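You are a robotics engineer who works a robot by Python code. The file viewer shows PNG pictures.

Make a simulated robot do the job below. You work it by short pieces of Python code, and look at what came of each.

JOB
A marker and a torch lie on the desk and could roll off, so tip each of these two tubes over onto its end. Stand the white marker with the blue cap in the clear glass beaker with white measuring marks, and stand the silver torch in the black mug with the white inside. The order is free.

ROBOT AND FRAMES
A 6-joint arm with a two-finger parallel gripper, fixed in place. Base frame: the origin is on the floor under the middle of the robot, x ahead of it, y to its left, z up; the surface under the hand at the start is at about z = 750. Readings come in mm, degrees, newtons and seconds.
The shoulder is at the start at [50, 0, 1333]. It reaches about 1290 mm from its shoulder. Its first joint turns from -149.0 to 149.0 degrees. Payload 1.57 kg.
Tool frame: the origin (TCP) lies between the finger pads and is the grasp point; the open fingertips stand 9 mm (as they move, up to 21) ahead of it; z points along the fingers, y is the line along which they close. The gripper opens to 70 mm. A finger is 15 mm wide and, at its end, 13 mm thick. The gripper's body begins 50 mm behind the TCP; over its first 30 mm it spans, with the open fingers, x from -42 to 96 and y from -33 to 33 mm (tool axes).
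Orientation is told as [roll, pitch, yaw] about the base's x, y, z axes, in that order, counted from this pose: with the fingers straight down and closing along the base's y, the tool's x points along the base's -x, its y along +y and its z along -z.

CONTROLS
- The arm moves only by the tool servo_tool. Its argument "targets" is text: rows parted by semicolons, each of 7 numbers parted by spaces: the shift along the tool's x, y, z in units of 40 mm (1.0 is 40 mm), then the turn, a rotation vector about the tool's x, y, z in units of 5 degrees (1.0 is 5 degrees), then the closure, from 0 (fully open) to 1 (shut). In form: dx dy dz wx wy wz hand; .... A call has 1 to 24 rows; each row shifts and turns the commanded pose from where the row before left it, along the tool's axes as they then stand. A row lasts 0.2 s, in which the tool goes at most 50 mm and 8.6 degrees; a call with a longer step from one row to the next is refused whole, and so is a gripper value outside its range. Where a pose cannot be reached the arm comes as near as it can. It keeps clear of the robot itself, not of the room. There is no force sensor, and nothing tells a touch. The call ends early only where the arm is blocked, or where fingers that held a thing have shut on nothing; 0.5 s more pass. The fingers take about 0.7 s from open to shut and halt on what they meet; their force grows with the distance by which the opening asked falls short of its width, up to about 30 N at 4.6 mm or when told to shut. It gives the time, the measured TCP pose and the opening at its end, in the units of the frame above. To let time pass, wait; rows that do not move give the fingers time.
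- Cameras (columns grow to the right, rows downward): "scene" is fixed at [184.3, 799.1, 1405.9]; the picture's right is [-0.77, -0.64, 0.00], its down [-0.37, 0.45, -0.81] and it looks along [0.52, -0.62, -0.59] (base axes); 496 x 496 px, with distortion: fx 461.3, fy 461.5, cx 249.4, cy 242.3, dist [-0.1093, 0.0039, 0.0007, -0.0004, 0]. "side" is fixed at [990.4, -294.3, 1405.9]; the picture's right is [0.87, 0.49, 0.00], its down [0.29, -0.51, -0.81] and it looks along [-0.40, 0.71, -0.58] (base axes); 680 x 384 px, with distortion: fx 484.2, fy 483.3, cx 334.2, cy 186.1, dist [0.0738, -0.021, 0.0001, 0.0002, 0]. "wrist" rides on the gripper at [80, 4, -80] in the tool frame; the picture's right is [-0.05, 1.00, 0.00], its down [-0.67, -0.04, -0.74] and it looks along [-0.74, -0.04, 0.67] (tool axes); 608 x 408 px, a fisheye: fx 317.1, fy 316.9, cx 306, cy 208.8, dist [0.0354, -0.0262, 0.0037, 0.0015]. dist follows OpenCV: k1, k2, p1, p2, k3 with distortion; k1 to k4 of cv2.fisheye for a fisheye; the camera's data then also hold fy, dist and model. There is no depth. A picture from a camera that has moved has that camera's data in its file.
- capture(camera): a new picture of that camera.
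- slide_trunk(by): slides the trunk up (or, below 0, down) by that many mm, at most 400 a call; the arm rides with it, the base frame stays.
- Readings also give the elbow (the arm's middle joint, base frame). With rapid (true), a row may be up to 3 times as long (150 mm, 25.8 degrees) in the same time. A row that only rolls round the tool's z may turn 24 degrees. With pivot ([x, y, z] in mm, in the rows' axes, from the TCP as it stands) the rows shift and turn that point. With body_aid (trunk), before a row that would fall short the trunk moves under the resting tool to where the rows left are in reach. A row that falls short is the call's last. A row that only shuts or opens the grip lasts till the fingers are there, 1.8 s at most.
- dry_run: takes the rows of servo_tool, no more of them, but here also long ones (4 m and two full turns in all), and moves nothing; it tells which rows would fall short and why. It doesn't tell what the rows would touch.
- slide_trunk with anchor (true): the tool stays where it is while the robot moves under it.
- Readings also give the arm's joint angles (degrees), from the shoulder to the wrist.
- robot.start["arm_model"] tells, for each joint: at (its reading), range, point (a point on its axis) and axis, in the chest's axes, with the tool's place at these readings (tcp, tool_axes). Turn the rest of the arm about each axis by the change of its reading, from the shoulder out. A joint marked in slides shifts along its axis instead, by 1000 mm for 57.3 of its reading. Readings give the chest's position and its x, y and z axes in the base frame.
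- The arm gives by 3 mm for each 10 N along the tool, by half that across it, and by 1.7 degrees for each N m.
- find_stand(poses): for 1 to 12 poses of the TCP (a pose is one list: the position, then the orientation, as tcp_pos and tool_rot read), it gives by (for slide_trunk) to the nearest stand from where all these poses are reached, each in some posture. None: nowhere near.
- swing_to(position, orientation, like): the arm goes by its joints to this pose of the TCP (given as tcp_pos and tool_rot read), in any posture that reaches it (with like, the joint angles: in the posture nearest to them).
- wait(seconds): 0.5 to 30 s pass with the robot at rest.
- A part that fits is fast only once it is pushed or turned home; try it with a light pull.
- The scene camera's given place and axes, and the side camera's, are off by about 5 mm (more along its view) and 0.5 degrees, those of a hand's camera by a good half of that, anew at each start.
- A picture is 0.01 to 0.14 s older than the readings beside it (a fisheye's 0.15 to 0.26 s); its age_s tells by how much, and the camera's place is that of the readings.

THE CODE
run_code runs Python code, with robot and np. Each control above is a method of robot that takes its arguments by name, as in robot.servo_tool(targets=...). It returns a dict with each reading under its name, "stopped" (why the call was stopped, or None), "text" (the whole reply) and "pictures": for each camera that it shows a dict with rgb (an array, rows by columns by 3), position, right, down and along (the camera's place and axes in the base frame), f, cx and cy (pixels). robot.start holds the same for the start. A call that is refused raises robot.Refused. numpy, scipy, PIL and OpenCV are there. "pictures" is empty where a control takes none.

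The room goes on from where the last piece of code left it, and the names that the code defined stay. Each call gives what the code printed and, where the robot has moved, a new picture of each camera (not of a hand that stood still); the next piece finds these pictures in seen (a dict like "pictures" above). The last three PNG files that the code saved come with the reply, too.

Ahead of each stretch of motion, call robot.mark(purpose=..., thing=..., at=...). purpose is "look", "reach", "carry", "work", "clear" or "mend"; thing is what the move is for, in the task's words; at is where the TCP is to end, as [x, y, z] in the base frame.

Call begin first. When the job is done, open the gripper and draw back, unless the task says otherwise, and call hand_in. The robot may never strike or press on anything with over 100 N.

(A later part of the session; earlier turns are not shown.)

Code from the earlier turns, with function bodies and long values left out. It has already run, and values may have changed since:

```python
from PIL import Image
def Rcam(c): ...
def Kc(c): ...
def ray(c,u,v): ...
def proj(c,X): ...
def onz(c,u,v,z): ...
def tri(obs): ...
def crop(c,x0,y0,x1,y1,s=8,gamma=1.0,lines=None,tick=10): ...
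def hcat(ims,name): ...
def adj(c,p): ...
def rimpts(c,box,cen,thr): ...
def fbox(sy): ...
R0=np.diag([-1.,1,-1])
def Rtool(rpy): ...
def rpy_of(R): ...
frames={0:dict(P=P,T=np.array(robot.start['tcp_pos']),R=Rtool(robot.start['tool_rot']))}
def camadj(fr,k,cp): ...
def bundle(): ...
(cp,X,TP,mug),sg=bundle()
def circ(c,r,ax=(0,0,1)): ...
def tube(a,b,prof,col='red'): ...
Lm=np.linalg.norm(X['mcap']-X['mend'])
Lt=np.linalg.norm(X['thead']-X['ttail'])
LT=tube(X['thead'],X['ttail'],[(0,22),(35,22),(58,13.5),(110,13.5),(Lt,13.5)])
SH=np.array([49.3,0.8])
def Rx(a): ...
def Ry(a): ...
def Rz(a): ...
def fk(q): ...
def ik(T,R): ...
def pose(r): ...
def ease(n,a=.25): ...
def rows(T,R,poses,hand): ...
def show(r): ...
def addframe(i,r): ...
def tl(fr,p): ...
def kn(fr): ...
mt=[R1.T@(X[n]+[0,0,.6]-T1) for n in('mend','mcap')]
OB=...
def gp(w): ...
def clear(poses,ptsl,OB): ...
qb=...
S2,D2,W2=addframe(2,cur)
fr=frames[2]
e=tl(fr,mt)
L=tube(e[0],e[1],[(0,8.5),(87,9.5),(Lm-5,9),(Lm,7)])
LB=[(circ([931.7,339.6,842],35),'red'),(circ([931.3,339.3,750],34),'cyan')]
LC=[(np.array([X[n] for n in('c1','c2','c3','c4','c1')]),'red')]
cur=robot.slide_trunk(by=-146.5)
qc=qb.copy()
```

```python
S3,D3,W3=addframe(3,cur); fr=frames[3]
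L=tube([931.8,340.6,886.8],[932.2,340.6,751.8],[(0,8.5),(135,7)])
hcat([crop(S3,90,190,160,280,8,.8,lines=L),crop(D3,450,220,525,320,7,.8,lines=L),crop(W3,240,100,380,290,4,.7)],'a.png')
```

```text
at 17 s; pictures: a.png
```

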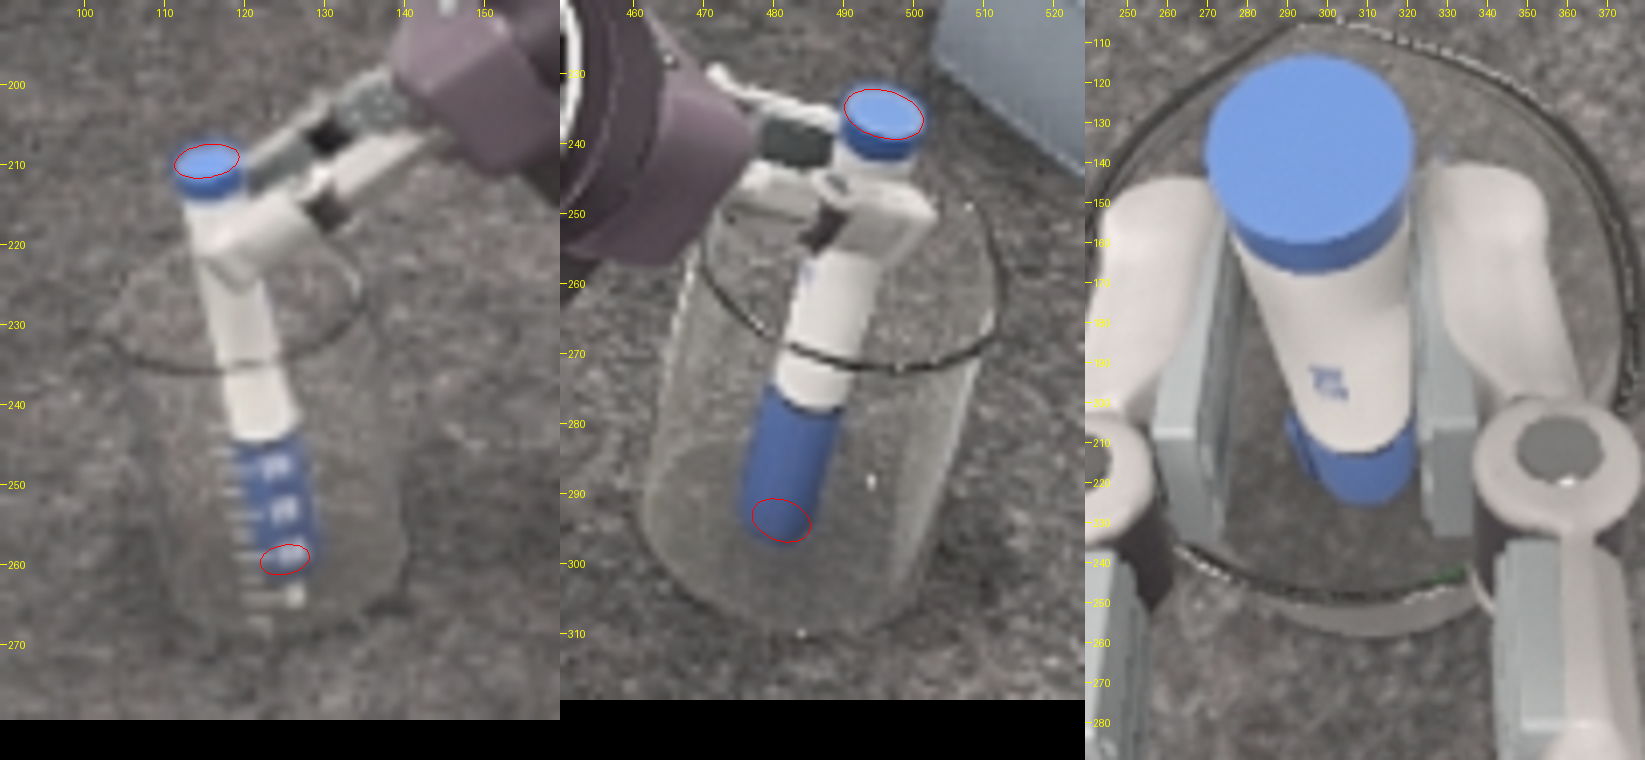

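```python
dt=X['ttail']-X['thead'];dt/=np.linalg.norm(dt); ht=np.degrees(np.arctan2(dt[1],dt[0]))
al=25; Rg2=Rz(ht)@Ry(al)@R0; ct=X['thead']+110*dt; Tg2=ct-Rg2[:,2]*(777-ct[2])/np.cos(np.radians(al)); qg2=ik(Tg2,Rg2); print(ht,ct,Tg2,qg2,qc)
OB2=dict(OB); OB2['marker']=([931.6,339.5],58,888)
print('box',[tri([(W2,*a),(D2,*b)]) for a,b in[((200.5,89.5),(520.8,199)),((202.5,40),(551.8,188)),((248.5,97.5),(536,225))]])
for lift in(70,90,110,130):
    qa=qc.copy();qa[2]+=lift;qb=qg2.copy();qb[2]=qa[2]
    ps=[fk(qa+(qb-qa)*s) for s in np.linspace(0,1,41)]
    print(lift,clear(ps,gp(70),OB2))
print(np.array([T for T,R in ps[::5]]).round())
```

```text
16.325506592242835 [679.68 573.22 767.59] [683.89 574.45 777.  ] [  40.    926.85  945.57   10.6  -112.77   25.81] [ 14.8  795.06 968.38  44.95 -44.95 125.33]
box [(array([941.34, 547.48, 826.94]), [2.1, 2.1]), (array([986.16, 610.84, 830.15]), [2.1, 2.1]), (array([980.93, 509.76, 805.15]), [1.6, 1.6])]
70 {'mug': (130, 0, 3), 'handle': (119, 0, 10), 'beaker': (71, 8, 0), 'cube': (95, 17, 8), 'box': (73, 17, 0), 'laptop': (174, 0, 17), 'marker': (23, 8, 0), 'desk': (95, 27)}
90 {'mug': (147, 0, 3), 'handle': (136, 0, 10), 'beaker': (90, 8, 0), 'cube': (113, 17, 8), 'box': (88, 17, 0), 'laptop': (185, 0, 4), 'marker': (42, 9, 0), 'desk': (115, 27)}
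110 {'mug': (164, 0, 3), 'handle': (153, 1, 10), 'beaker': (109, 8, 0), 'cube': (132, 19, 8), 'box': (105, 18, 0), 'laptop': (198, 0, 4), 'marker': (62, 9, 0), 'desk': (135, 27)}
130 {'mug': (181, 0, 2), 'handle': (171, 3, 10), 'beaker': (129, 9, 0), 'cube': (150, 19, 8), 'box': (122, 18, 0), 'laptop': (212, 0, 4), 'marker': (81, 9, 0), 'desk': (155, 27)}
[[ 922.  327. 1005.]
 [ 897.  378.  985.]
 [ 868.  421.  966.]
 [ 838.  458.  950.]
 [ 806.  489.  937.]
 [ 775.  515.  928.]
 [ 744.  537.  924.]
 [ 713.  556.  924.]
 [ 684.  574.  930.]]
at 17 s; pictures: none, as the robot has not moved
```

```python
Tc=fk(qc)[0]
robot.mark(purpose='clear',thing='white marker with the blue cap',at=[round(float(v),1) for v in Tc+[0,0,80]])
cur=robot.servo_tool(targets='0 0 0 0 0 0 0.74; 0 0 0 0 0 0 0.66; 0 0 0 0 0 0 0'); show(cur)
for k,v in cur['pictures'].items(): Image.fromarray(v['rgb']).save(f'o_{k}.png')
if cur['grip_width']>60:
    cur=robot.slide_trunk(by=80); show(cur); qc[2]+=80
```

```text
{'stopped': None, 'time': 18.9, 'tcp_pos': [922.8, 327.5, 875.8], 'tool_rot': [0.4, 59.6, -129.5], 'grip_width': 69.9, 'joint angles': [-14.9, 0.0, 8.9, 9.2, 44.7, -45.2, 125.3], 'chest position': [0.3, 0.2, 969.0]}
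{'stopped': None, 'time': 20.4, 'tcp_pos': [922.6, 327.8, 955.2], 'tool_rot': [0.1, 59.8, -129.8], 'grip_width': 69.9, 'joint angles': [-14.8, 0.0, 8.9, 9.2, 44.9, -45.2, 125.2], 'chest position': [1.2, -0.1, 1049.6]}
at 20 s; pictures: scene, wrist, side
```

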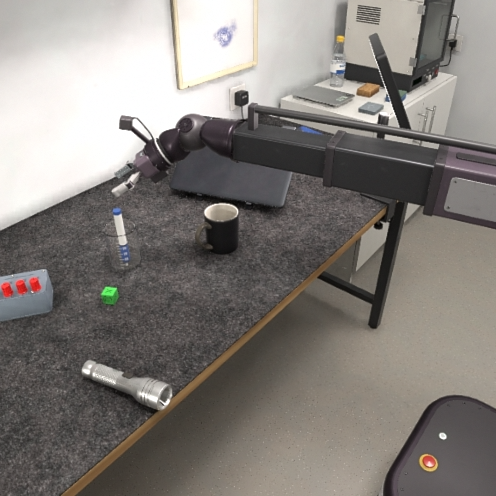

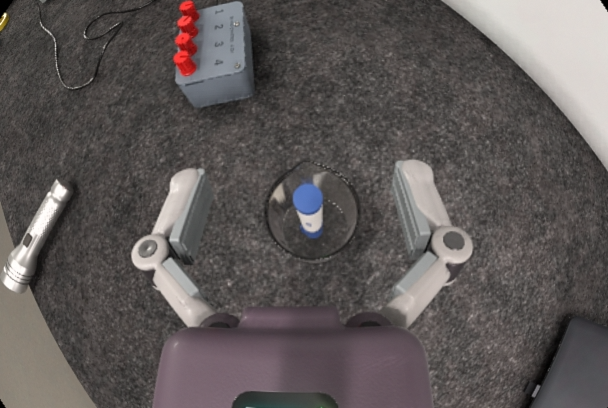

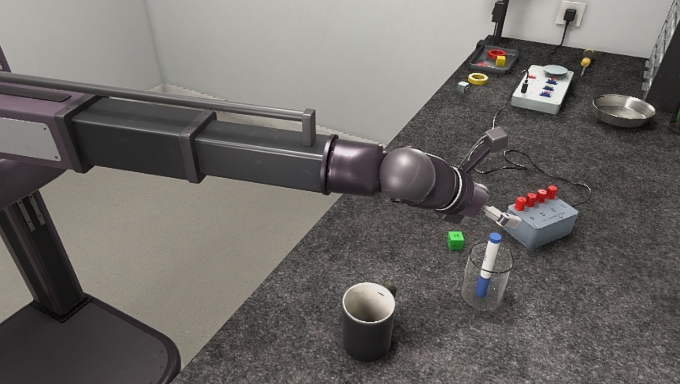

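```python
qa=qc.copy();qb=qg2.copy();qb[2]=qa[2]
txt=rows(*fk(qa),[fk(qa+(qb-qa)*s) for s in ease(21,.22)],0)
dr=robot.dry_run(targets=txt)['text']; print(dr)
if 'every row' in dr:
    robot.mark(purpose='reach',thing='silver torch',at=[round(float(v),1) for v in Tg2])
    cur=robot.servo_tool(targets=txt); show(cur); print(fk(qb)[0],rpy_of(Rg2)); qc=qb.copy()
```

```text
rows 21 max step [25.4  9. ]
every row is in reach
Traceback (most recent call last):
  File "code18", line 7, in <module>
    cur=robot.servo_tool(targets=txt); show(cur); print(fk(qb)[0],rpy_of(Rg2)); qc=qb.copy()
Refused: row 5 steps farther than a row can; nothing moved
at 20 s; pictures: scene, wrist, side
```

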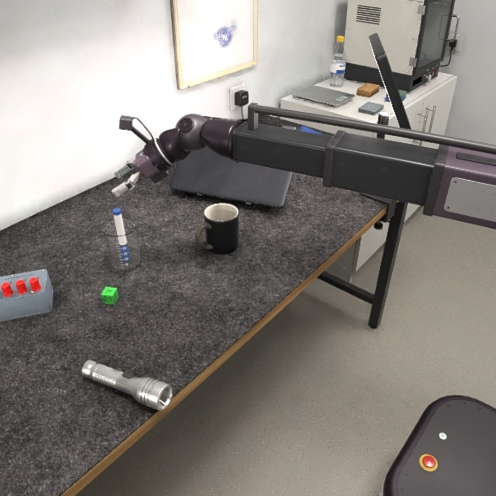

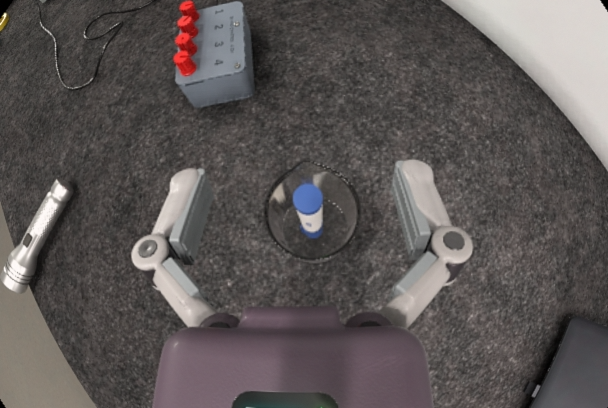

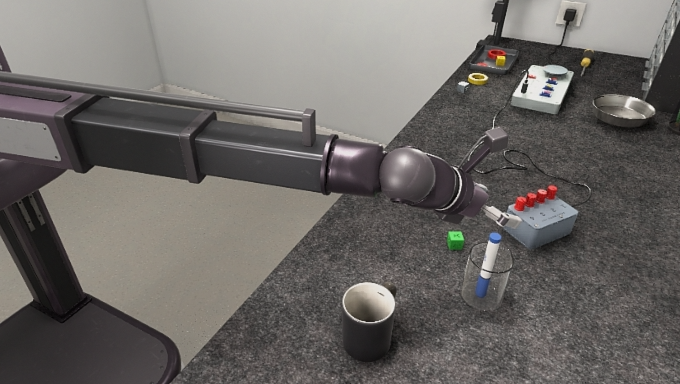

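```python
txt=rows(*fk(qa),[fk(qa+(qb-qa)*s) for s in ease(23,.22)],0)
cur=robot.servo_tool(targets=txt); show(cur); print(fk(qb)[0],rpy_of(Rg2)); qc=qb.copy()
T4,R4=pose(cur); frames[4]=dict(P=cur['pictures'],T=T4,R=R4); print(list(cur['pictures']))
```

```text
rows 23 max step [23.2  8.2]
{'stopped': None, 'time': 25.4, 'tcp_pos': [685.2, 573.8, 879.7], 'tool_rot': [-0.2, 24.9, 16.3], 'grip_width': 69.9, 'joint angles': [-40.1, 0.0, 12.7, 12.9, 10.4, -112.8, 25.8], 'chest position': [0.4, 0.4, 1047.9]}
[683.89 574.45 879.81] [ 0.   25.   16.33]
[]
at 25 s; pictures: scene, wrist, side
```

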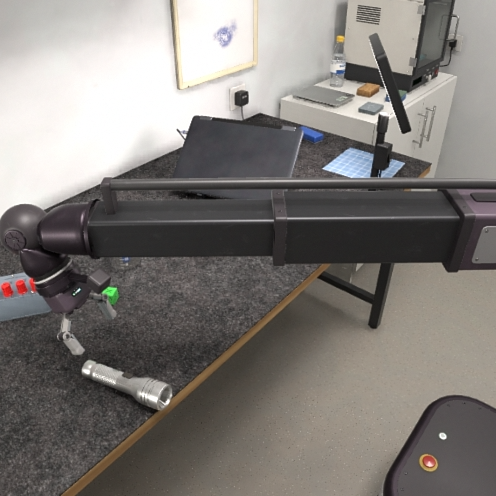

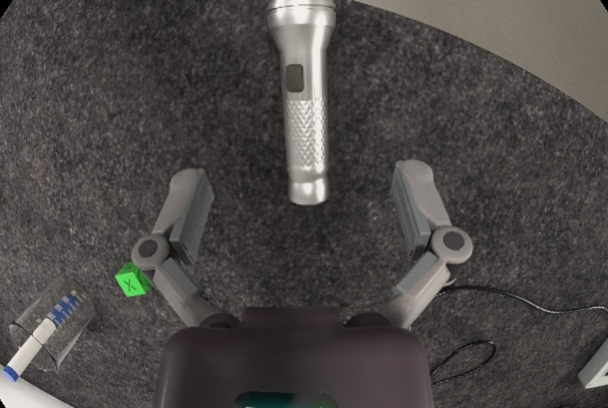

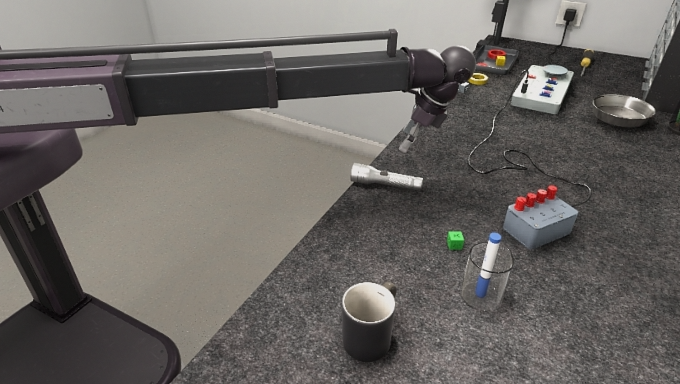

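```python
S4,D4,W4=addframe(4,cur); fr=frames[4]
crop(W4,200,80,420,320,4,1,lines=LT).save('a.png')
def around(c,p,h,s,**k):
    u,v=proj(c,p)[0].astype(int); H,Wd=c['rgb'].shape[:2]; return crop(c,max(0,u-h),max(0,v-h),min(Wd,u+h),min(H,v+h),s,**k)
hcat([around(S4,fr['T'],45,9,gamma=.8,lines=kn(fr)),around(D4,fr['T'],40,9,gamma=.8,lines=kn(fr))],'b.png')
```

```text
at 25 s; pictures: a.png, b.png
```

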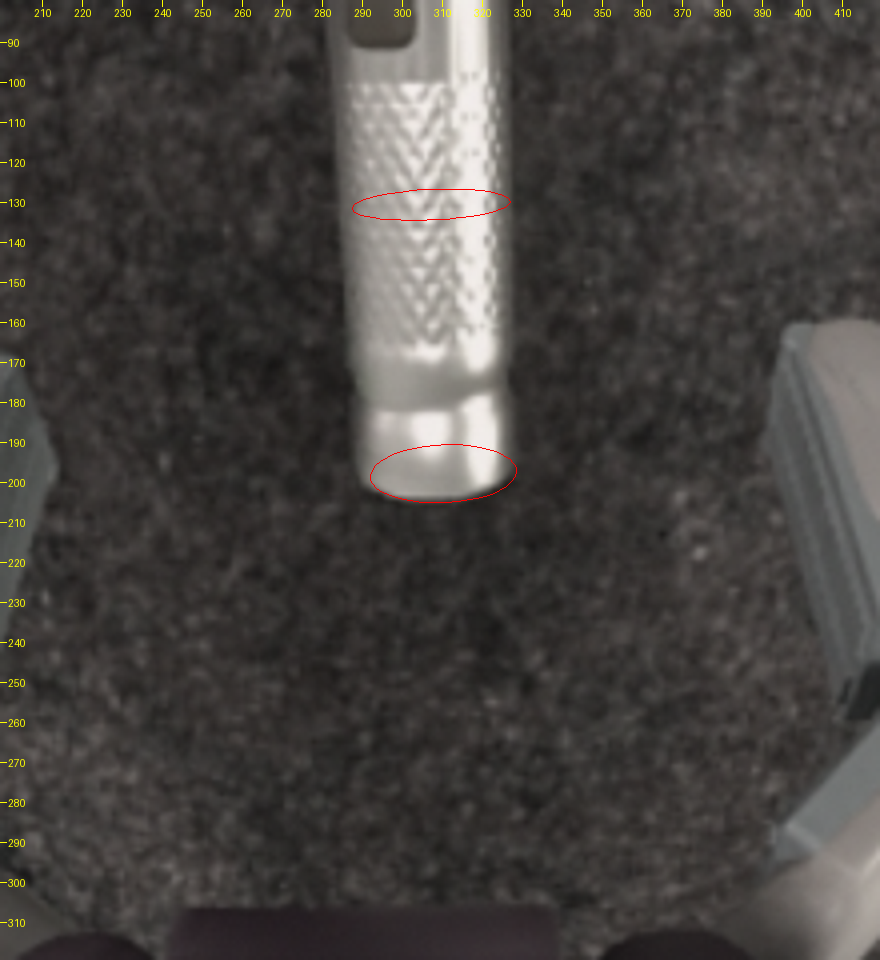

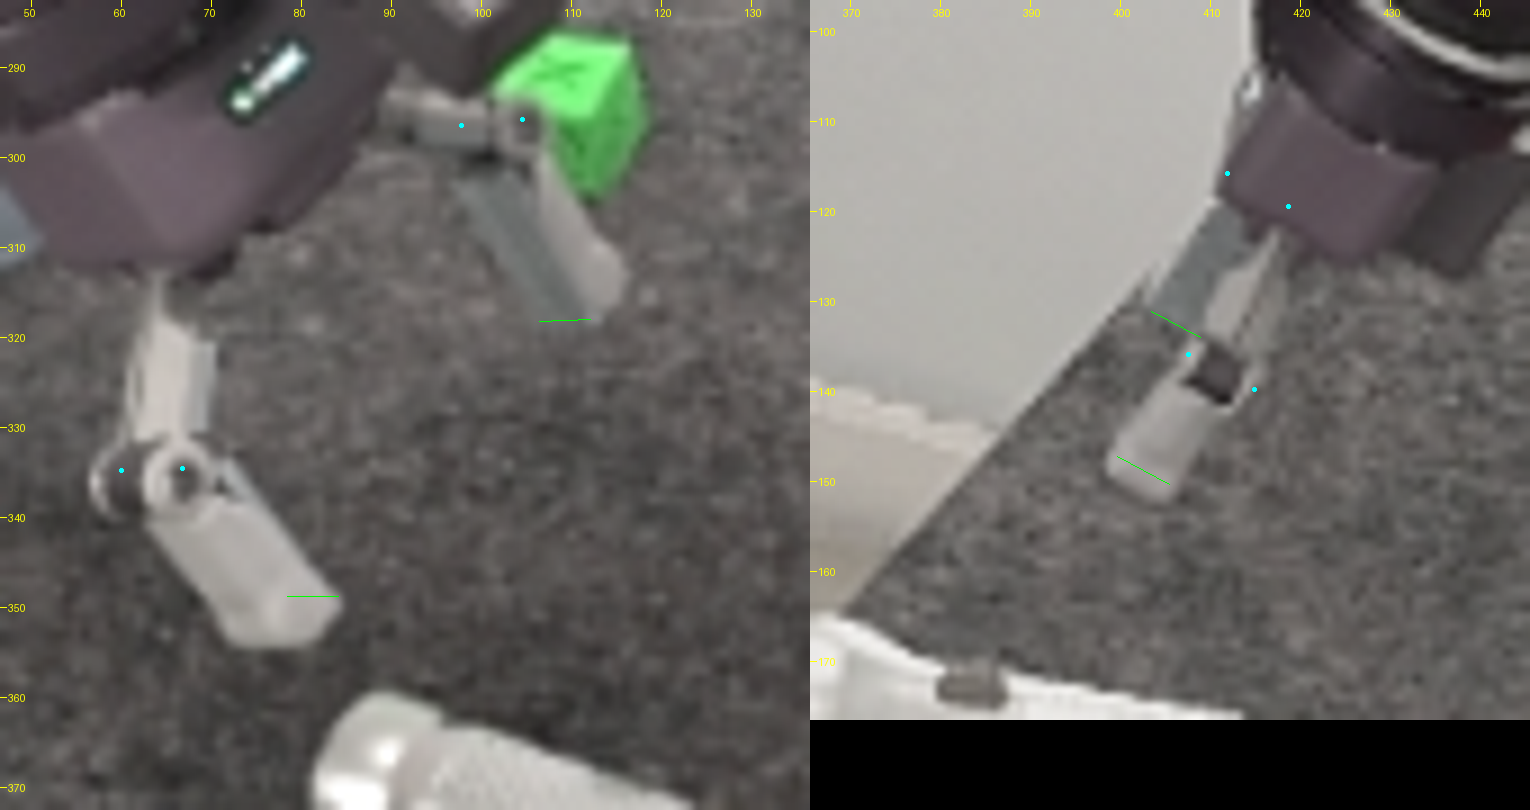

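```python
cur=robot.slide_trunk(by=-103.5); show(cur); qc[2]-=103.5
```

```text
{'stopped': None, 'time': 27.1, 'tcp_pos': [683.9, 574.9, 776.2], 'tool_rot': [-0.2, 24.9, 16.3], 'grip_width': 69.9, 'joint angles': [-40.1, 0.0, 12.7, 12.9, 10.4, -112.7, 25.9], 'chest position': [0.0, 0.8, 945.1]}
at 27 s; pictures: scene, wrist, side
```

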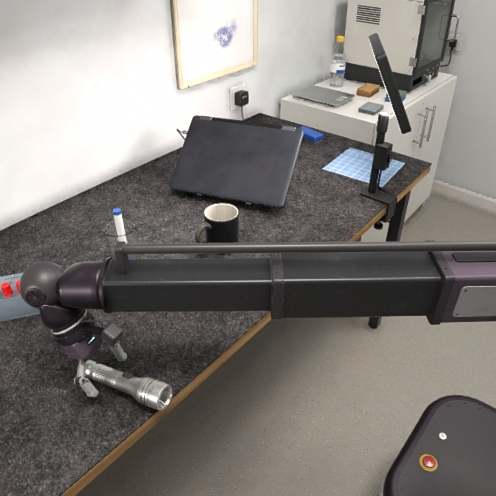

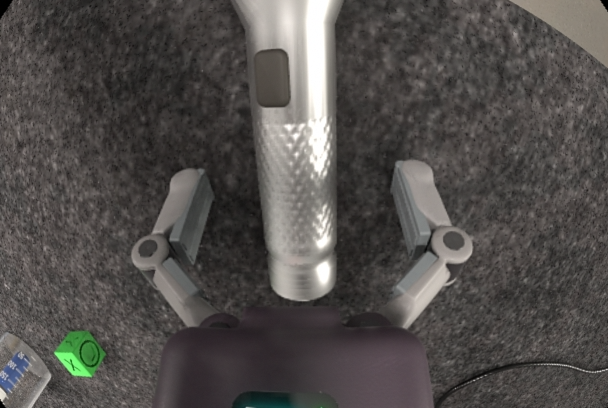

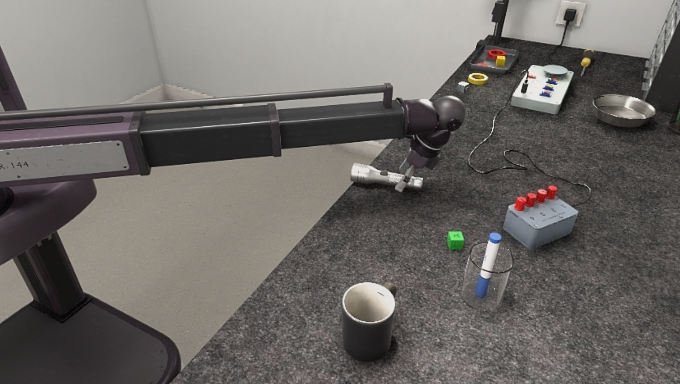

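```python
S5,D5,W5=addframe(5,cur); fr=frames[5]
crop(W5,160,0,450,330,3,1,lines=LT).save('a.png')
hcat([around(S5,fr['T'],45,9,gamma=.8,lines=kn(fr)),around(D5,fr['T'],40,9,gamma=.8,lines=kn(fr))],'b.png')
tt=[fr['R'].T@(X[n]-fr['T']) for n in('ttail','thead')]; print(tt)
MG=np.array([799.7,154.0]); hg=np.degrees(np.arctan2(*(MG-SH)[::-1]))
tpts=[(*(tt[1]+(tt[0]-tt[1])*s/160),r) for s,r in[(5,24),(25,24),(50,18),(80,14),(120,14),(150,15)]]
ax=(tt[1]-tt[0])/160; be=np.degrees(np.arctan2(ax[2],ax[0])); print(be)
Rp2=Rz(hg)@Ry(-(90-be))@R0; Tp2=np.r_[MG,755]-Rp2@tt[1]; print(Rp2@ax,Tp2,ik(Tp2,Rp2))
print('placed',clear([(Tp2,Rp2)],gp(70)+gp(27),OB2))
for lift in(120,140,160,180):
    qa=qc.copy();qa[2]+=lift;qb=ik(Tp2,Rp2);qb[2]=qa[2]
    ps=[fk(qa+(qb-qa)*s) for s in np.linspace(0,1,41)]
    print(lift,clear(ps,gp(27)+tpts,OB2))
print(np.array([T+R@tt[1] for T,R in ps[::4]]).round())
```

```text
[array([-45.73,  -0.44,  -9.56]), array([102.  ,  -0.3 ,  52.06])]
22.640472704829556
[-0.  0. -1.] [791.04 152.54 869.18] [ 11.57 585.43 940.78  -0.07 -22.64   0.08]
placed {'mug': (8, 0, 19), 'handle': (22, 0, 19), 'beaker': (161, 0, 0), 'cube': (248, 0, 0), 'box': (310, 0, 0), 'laptop': (72, 0, 8), 'marker': (139, 0, 0), 'desk': (46, 0)}
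120 {'mug': (-10, 36, 19), 'handle': (-13, 34, 19), 'beaker': (88, 23, 8), 'cube': (103, 15, 8), 'box': (130, 12, 24), 'laptop': (94, 40, 19), 'marker': (45, 22, 24), 'desk': (39, 20)}
140 {'mug': (9, 35, 19), 'handle': (4, 33, 19), 'beaker': (98, 22, 8), 'cube': (120, 14, 8), 'box': (138, 12, 24), 'laptop': (96, 40, 19), 'marker': (58, 22, 24), 'desk': (59, 20)}
160 {'mug': (26, 35, 19), 'handle': (23, 33, 19), 'beaker': (111, 23, 8), 'cube': (131, 20, 20), 'box': (149, 12, 24), 'laptop': (102, 40, 19), 'marker': (68, 23, 8), 'desk': (79, 20)}
180 {'mug': (45, 34, 19), 'handle': (41, 32, 19), 'beaker': (119, 28, 20), 'cube': (144, 20, 20), 'box': (161, 12, 24), 'laptop': (110, 40, 19), 'marker': (80, 22, 8), 'desk': (99, 20)}
[[574. 542. 952.]
 [598. 510. 925.]
 [625. 477. 903.]
 [652. 443. 886.]
 [681. 408. 875.]
 [709. 370. 870.]
 [735. 331. 871.]
 [758. 289. 879.]
 [778. 245. 893.]
 [792. 200. 913.]
 [800. 154. 939.]]
at 27 s; pictures: a.png, b.png
```

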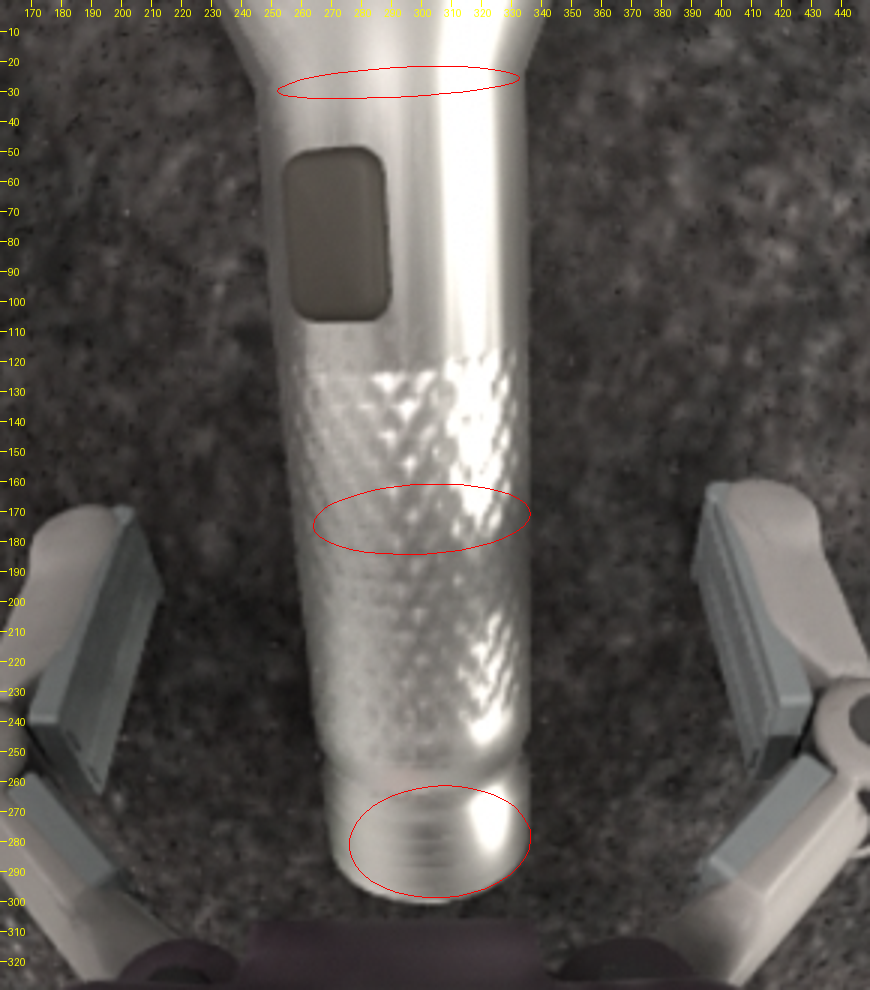

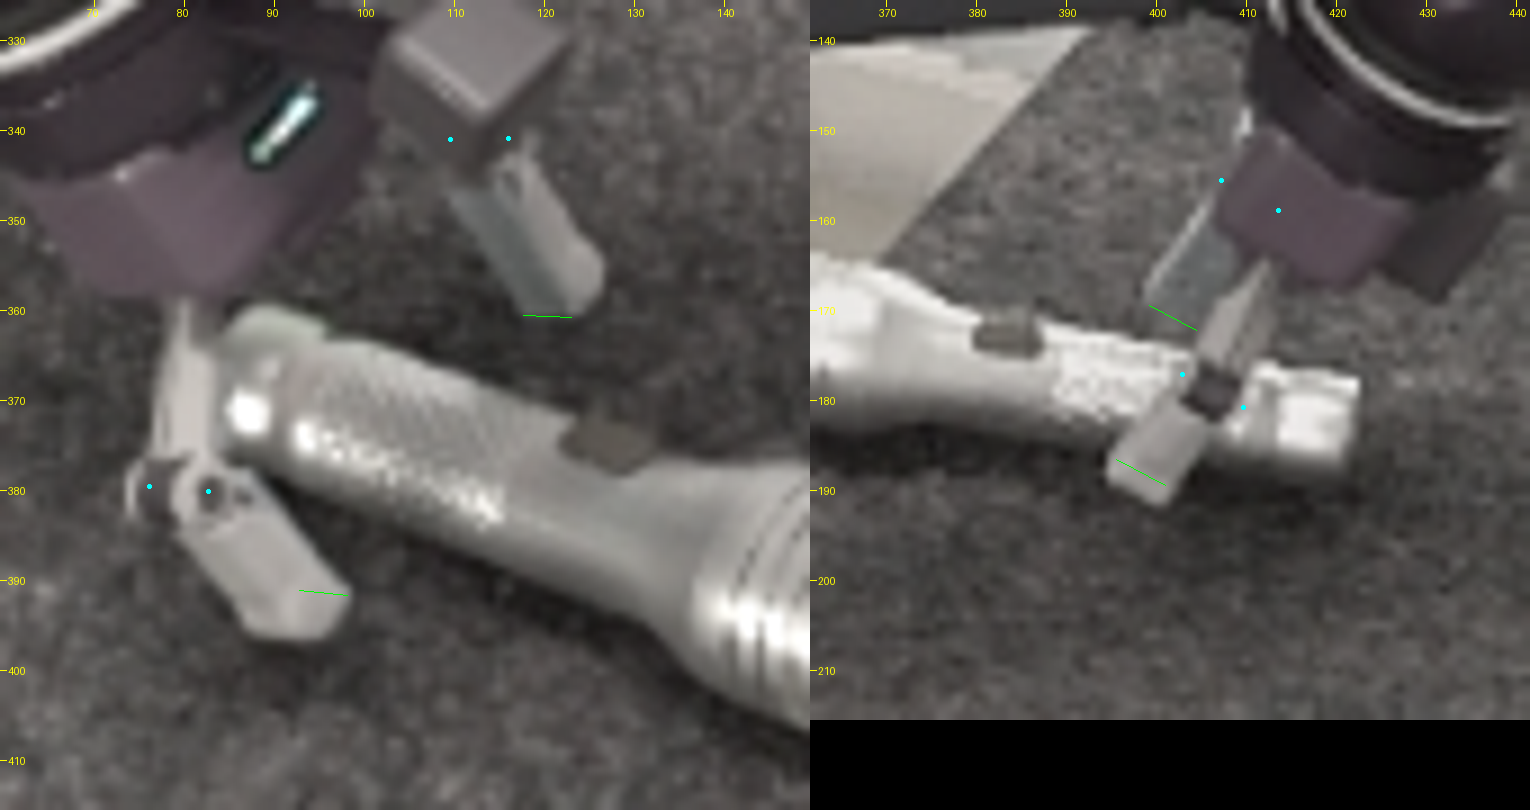

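```python
cur=robot.servo_tool(targets='0 0 0 0 0 0 1'); show(cur)
if 22<cur['grip_width']<32:
    robot.mark(purpose='carry',thing='silver torch',at=[round(float(v),1) for v in Tp2])
    cur=robot.slide_trunk(by=150); show(cur); qc[2]+=150
```

```text
{'stopped': None, 'time': 28.0, 'tcp_pos': [684.1, 574.8, 776.5], 'tool_rot': [-0.2, 24.9, 16.3], 'grip_width': 29.7, 'joint angles': [-40.1, 0.0, 12.7, 12.9, 10.4, -112.7, 25.9], 'chest position': [-0.2, 0.6, 945.1]}
{'stopped': 'the held thing left the tool; the commanded pose is now the measured one', 'time': 30.3, 'tcp_pos': [684.8, 574.5, 912.3], 'tool_rot': [-0.2, 25.5, 16.3], 'grip_width': 0.2, 'joint angles': [-40.0, 0.0, 12.7, 13.0, 10.7, -113.3, 25.9], 'chest position': [0.6, 0.3, 1080.7]}
at 30 s; pictures: scene, wrist, side
```

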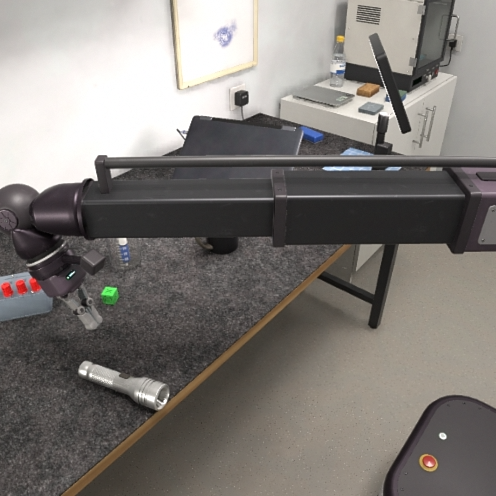

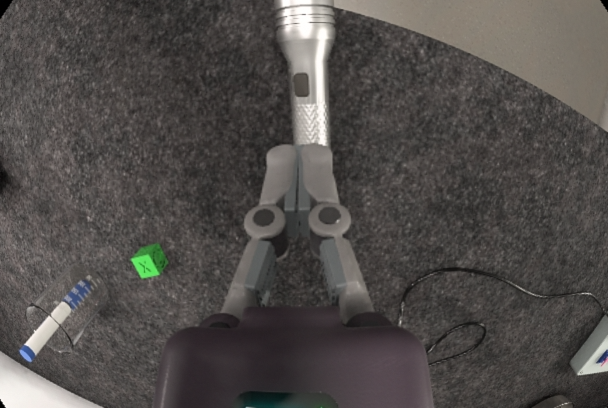

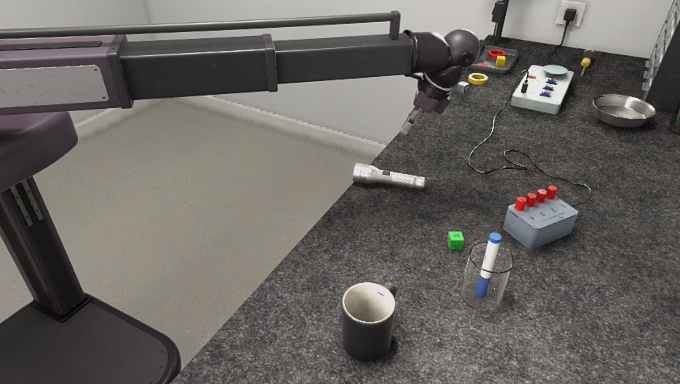

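```python
S6,D6,W6=addframe(6,cur); fr=frames[6]
e=tl(fr,tt); L=tube(e[1],e[0],[(0,22),(35,22),(58,14.5),(110,14.5),(Lt,14.5)])
hcat([crop(W5,200,0,400,330,3,1),crop(W6,200,0,400,330,3,1,lines=L)],'a.png')
hcat([around(S6,e.mean(0),60,7,lines=L),around(D6,e.mean(0),50,8,lines=L)],'b.png')
def carry2(qa,qb,n=24,m=20):
    s=ease(n,.3); s2=np.r_[ease(m,.3),np.ones(n-m)]
    return [fk(qa+(qb-qa)*np.array([a,b,0,b,b,b])) for a,b in zip(s,s2)]
qa=qc.copy();qb=ik(Tp2,Rp2);qb[2]=qa[2]
for m in(22,20,18):
    ps=carry2(qa,qb,22,m); print(m,clear(ps,gp(27)+tpts,OB2))
```

```text
22 {'mug': (19, 17, 19), 'handle': (15, 16, 19), 'beaker': (104, 11, 8), 'cube': (125, 10, 20), 'box': (144, 7, 24), 'laptop': (99, 21, 19), 'marker': (65, 11, 8), 'desk': (69, 10)}
20 {'mug': (31, 16, 19), 'handle': (26, 15, 19), 'beaker': (112, 13, 20), 'cube': (125, 10, 20), 'box': (147, 6, 24), 'laptop': (99, 21, 19), 'marker': (72, 11, 8), 'desk': (69, 9)}
18 {'mug': (44, 16, 19), 'handle': (42, 14, 19), 'beaker': (117, 12, 20), 'cube': (126, 9, 20), 'box': (152, 6, 24), 'laptop': (99, 21, 19), 'marker': (82, 10, 8), 'desk': (69, 8)}
at 30 s; pictures: a.png, b.png
```

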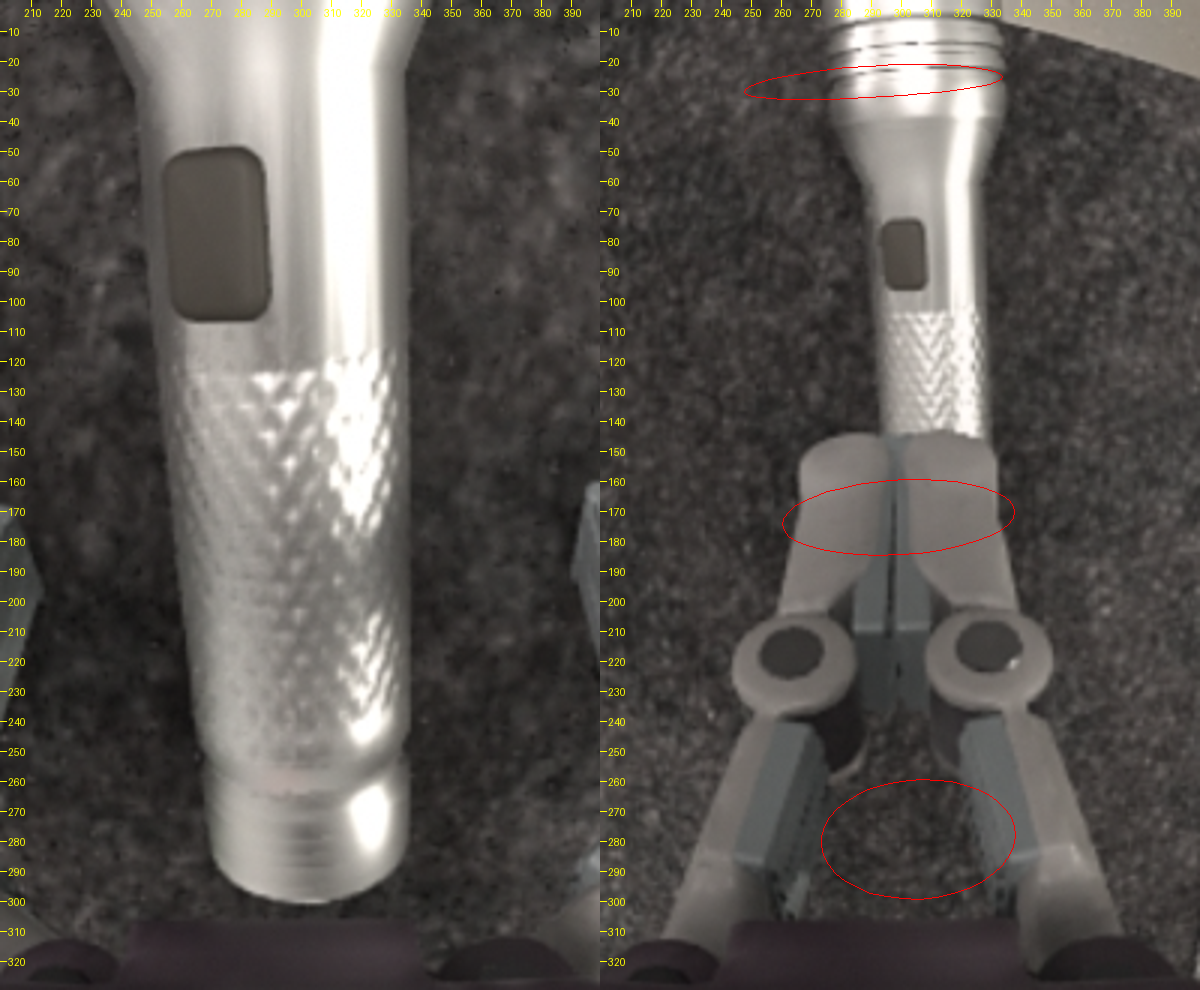

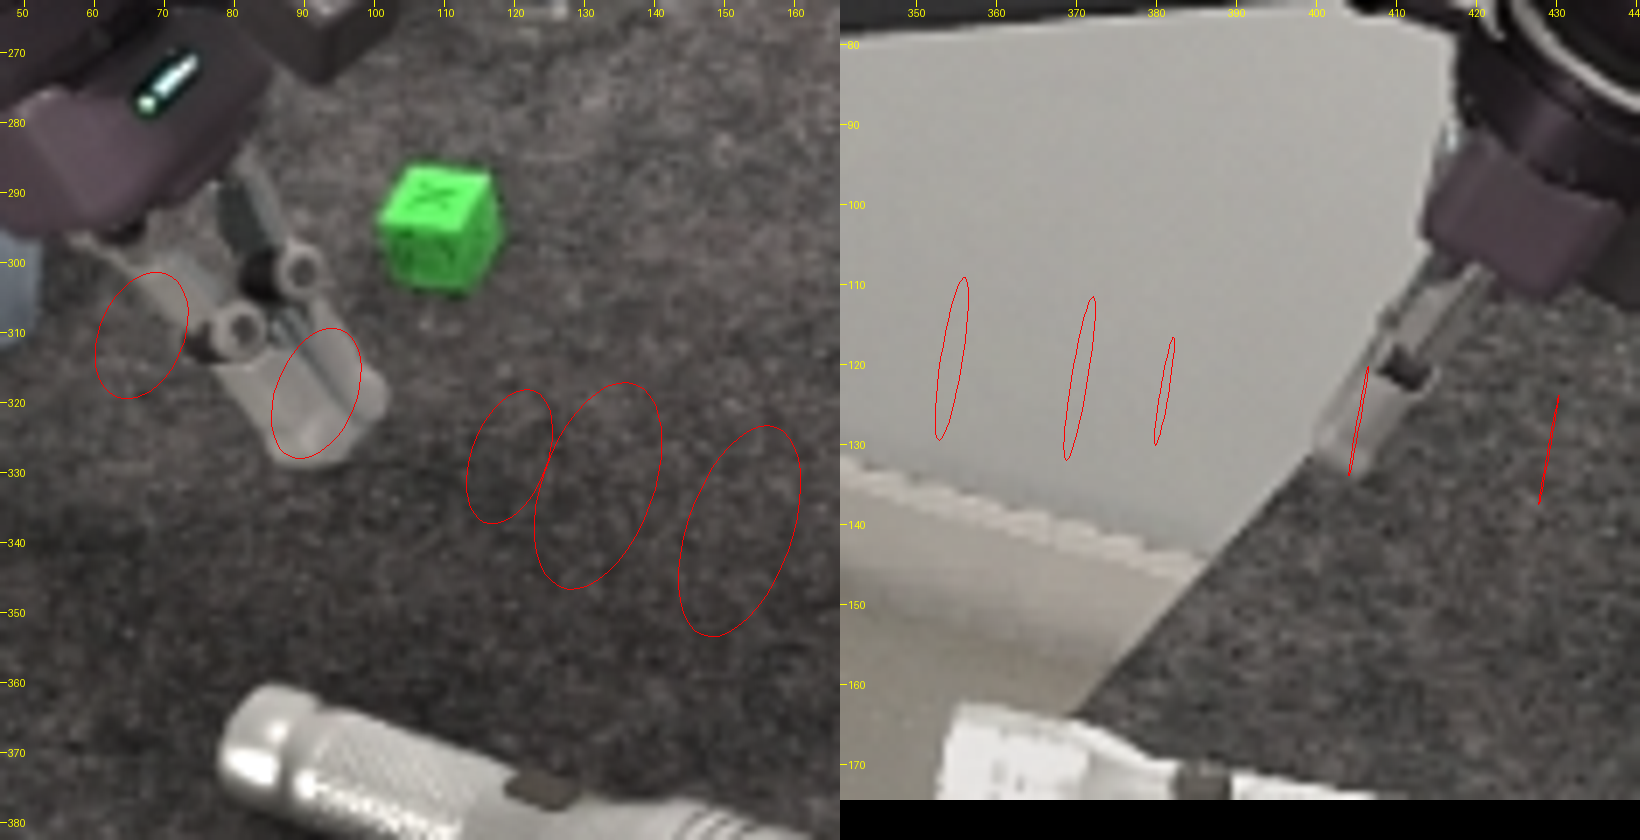

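```python
prof=[(0,22.5),(37,22.5),(58,14.7),(110,14.7),(Lt,14.5)]
sh=np.array([3.6,3.0,0]); 
L=tube(X['thead']+sh,X['ttail']+sh,prof)
hcat([crop(S6,70,340,190,420,7),crop(D6,340,150,440,210,7)],'a.png')
hcat([crop(S6,70,340,190,420,6,lines=L),crop(D6,340,150,440,210,6,lines=L),crop(W6,265,0,350,160,4,lines=L)],'b.png')
print(tri([(S6,161.3,397.6),(D6,354.8,171.7)]),tri([(S6,82,367.7),(D6,423.5,182.5)]))
print(ik(*pose(cur)))
```

```text
(array([577.22, 546.01, 770.78]), [0.7, 0.7]) (array([730.62, 592.43, 765.15]), [0.7, 0.7])
[  39.96  929.17 1080.18   10.64 -113.31   25.82]
at 30 s; pictures: a.png, b.png
```

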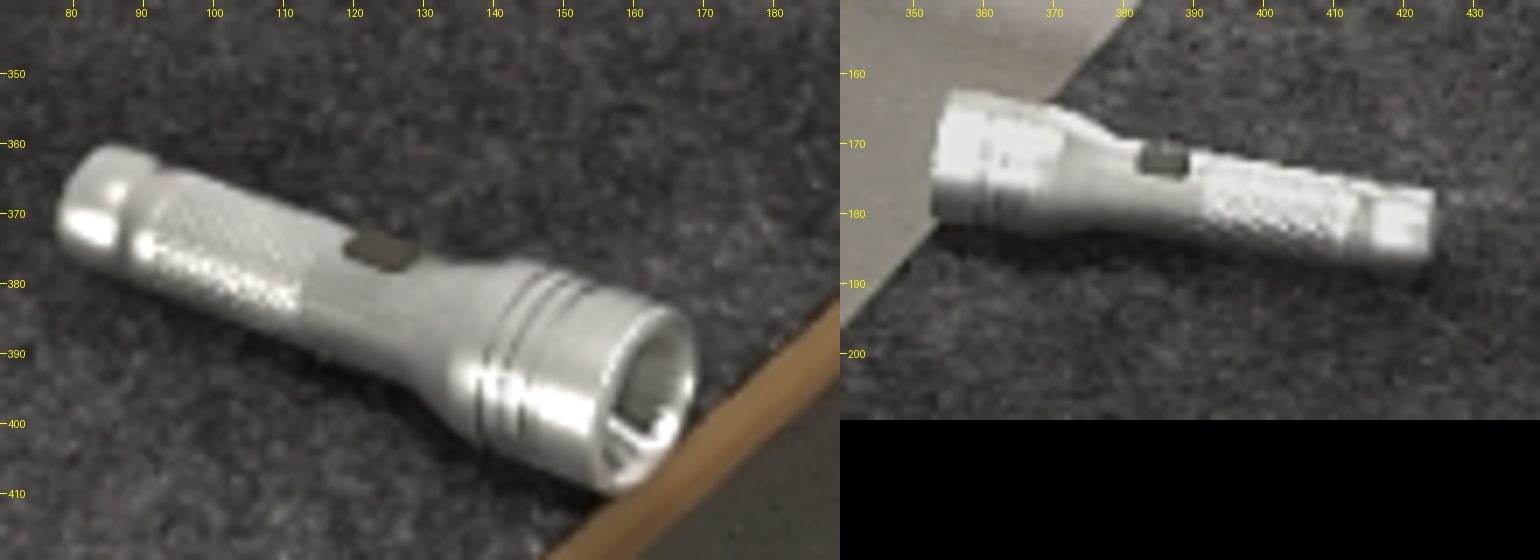

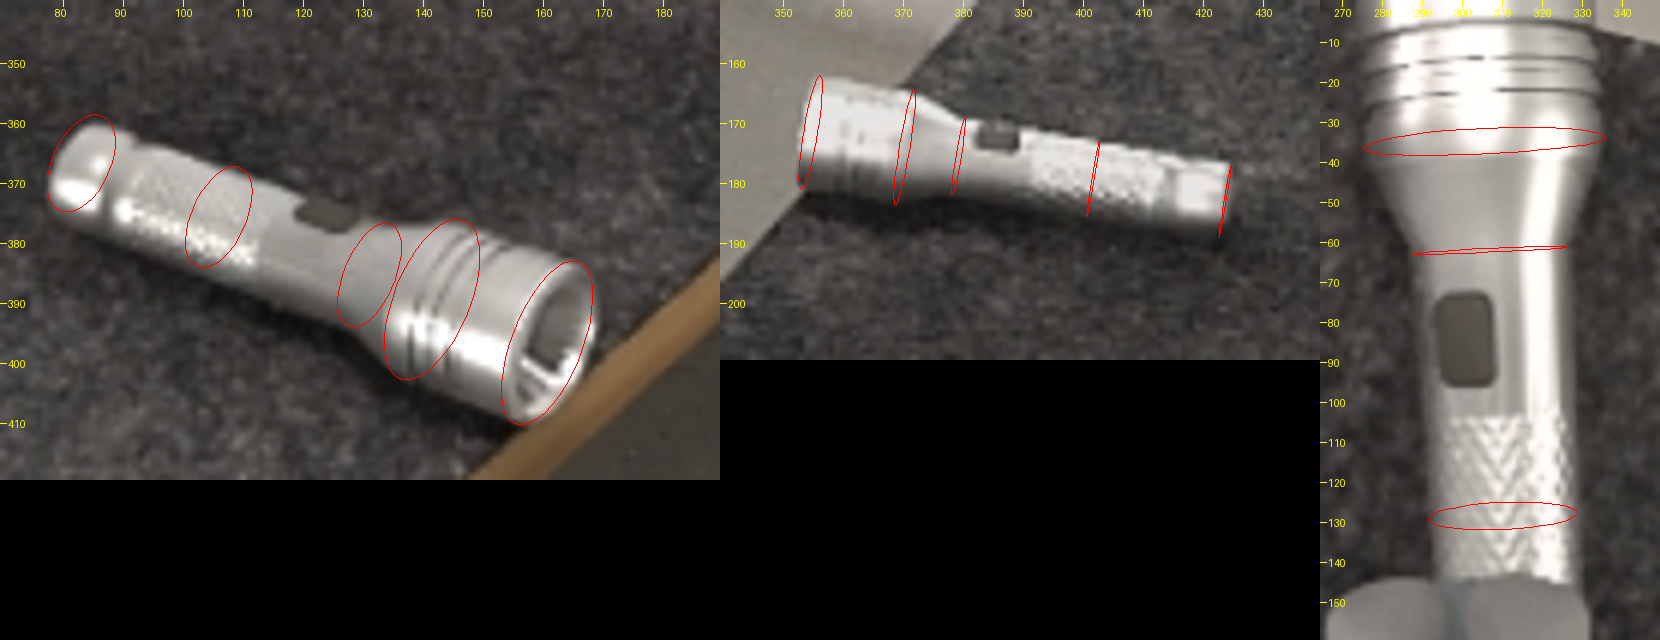

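```python
th=np.array([577.4,545.4,771.3]); tb=np.array([730.8,591.6,765.3])
dt=(tb-th)/np.linalg.norm(tb-th); ht=np.degrees(np.arctan2(dt[1],dt[0]))
Rg2=Rz(ht)@Ry(25)@R0; ct=th+97*dt; Tg2=ct-Rg2[:,2]*(775-ct[2])/np.cos(np.radians(25)); qg2=ik(Tg2,Rg2); print(ht,Tg2,qg2)
qa=ik(*pose(cur)); qa[1]-=.5; qa[2]=1080.6; qb=qg2.copy(); qb[2]=qa[2]
robot.mark(purpose='mend',thing='silver torch',at=[round(float(v),1) for v in Tg2])
cur=robot.servo_tool(targets=rows(*fk(qa),[fk(qa+(qb-qa)*s) for s in ease(4,.4)],0)); show(cur); qc=qb.copy()
if cur['grip_width']>60 and not cur['stopped'] and np.linalg.norm(pose(cur)[0][:2]-Tg2[:2])<3:
    cur=robot.slide_trunk(by=float(qg2[2]-qc[2])); show(cur); qc=qg2.copy()
    pre={k:robot.capture(camera=k)['pictures'][k] for k in('scene','side','wrist')}; pre_r=cur
    if cur['tcp_pos'][2]>773.5:
        cur=robot.servo_tool(targets='0 0 0 0 0 0 1; 0 0 0 0 0 0 1; 0 0 0 0 0 0 1'); show(cur)
```

```text
16.760904142704437 [673.49 574.34 775.  ] [  40.44  919.08  943.57   10.61 -112.77   25.83]
rows 4 max step [3.7 0.2]
{'stopped': None, 'time': 31.3, 'tcp_pos': [674.8, 575.3, 910.9], 'tool_rot': [-0.2, 25.4, 16.8], 'grip_width': 70.2, 'joint angles': [-40.5, 0.0, 12.5, 12.7, 10.6, -113.1, 25.9], 'chest position': [0.4, 0.2, 1081.2]}
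{'stopped': None, 'time': 33.4, 'tcp_pos': [674.1, 574.9, 775.8], 'tool_rot': [0.1, 25.3, 16.9], 'grip_width': 70.2, 'joint angles': [-40.5, 0.0, 12.5, 12.7, 10.7, -112.9, 25.8], 'chest position': [0.0, -0.2, 943.4]}
{'stopped': None, 'time': 34.5, 'tcp_pos': [674.3, 574.8, 776.1], 'tool_rot': [0.1, 25.2, 16.9], 'grip_width': 29.8, 'joint angles': [-40.5, 0.0, 12.5, 12.7, 10.7, -112.9, 25.8], 'chest position': [-0.2, -0.4, 943.4]}
at 35 s; pictures: scene, wrist, side
```

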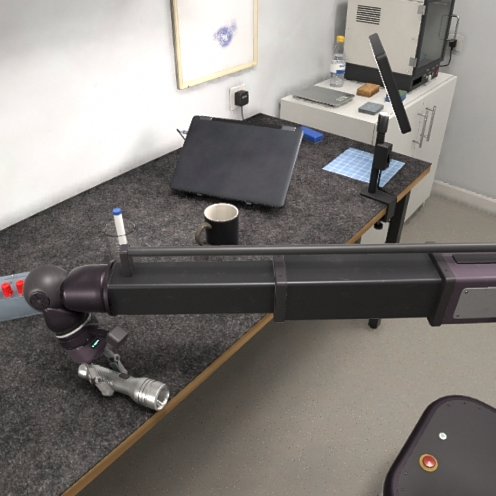

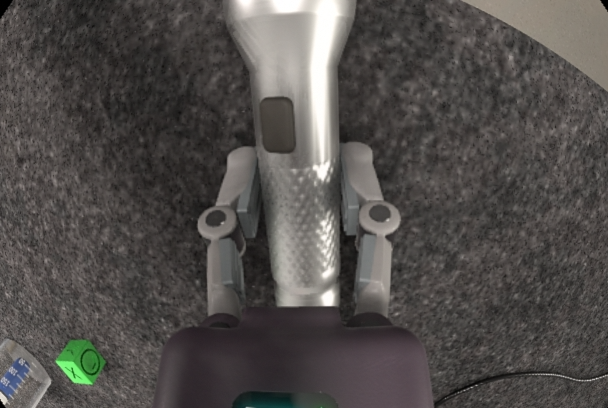

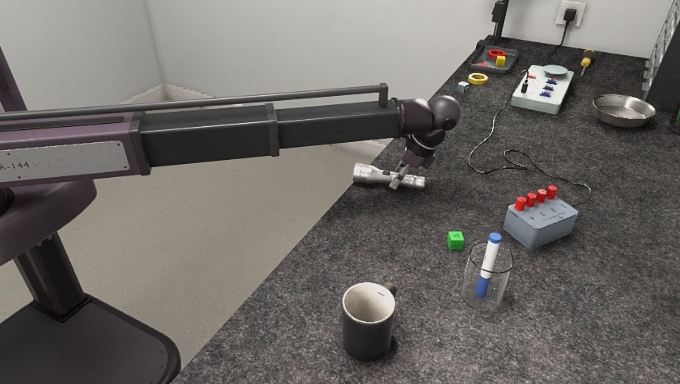

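```python
S7,D7,W7=addframe(7,cur); fr=frames[7]
L=tube(th,tb,[(58,14.7),(97,14.7),(Lt,14.5)])
hcat([crop(W7,190,90,410,320,4,.8),crop(pre['wrist'],190,90,410,320,4,.8)],'a.png')
hcat([around(S7,ct,40,10,gamma=.8),around(D7,ct,35,11,gamma=.8)],'b.png')
crop(W7,220,130,390,250,8,.8,lines=L).save('c.png')
```

```text
at 35 s; pictures: a.png, b.png, c.png
```

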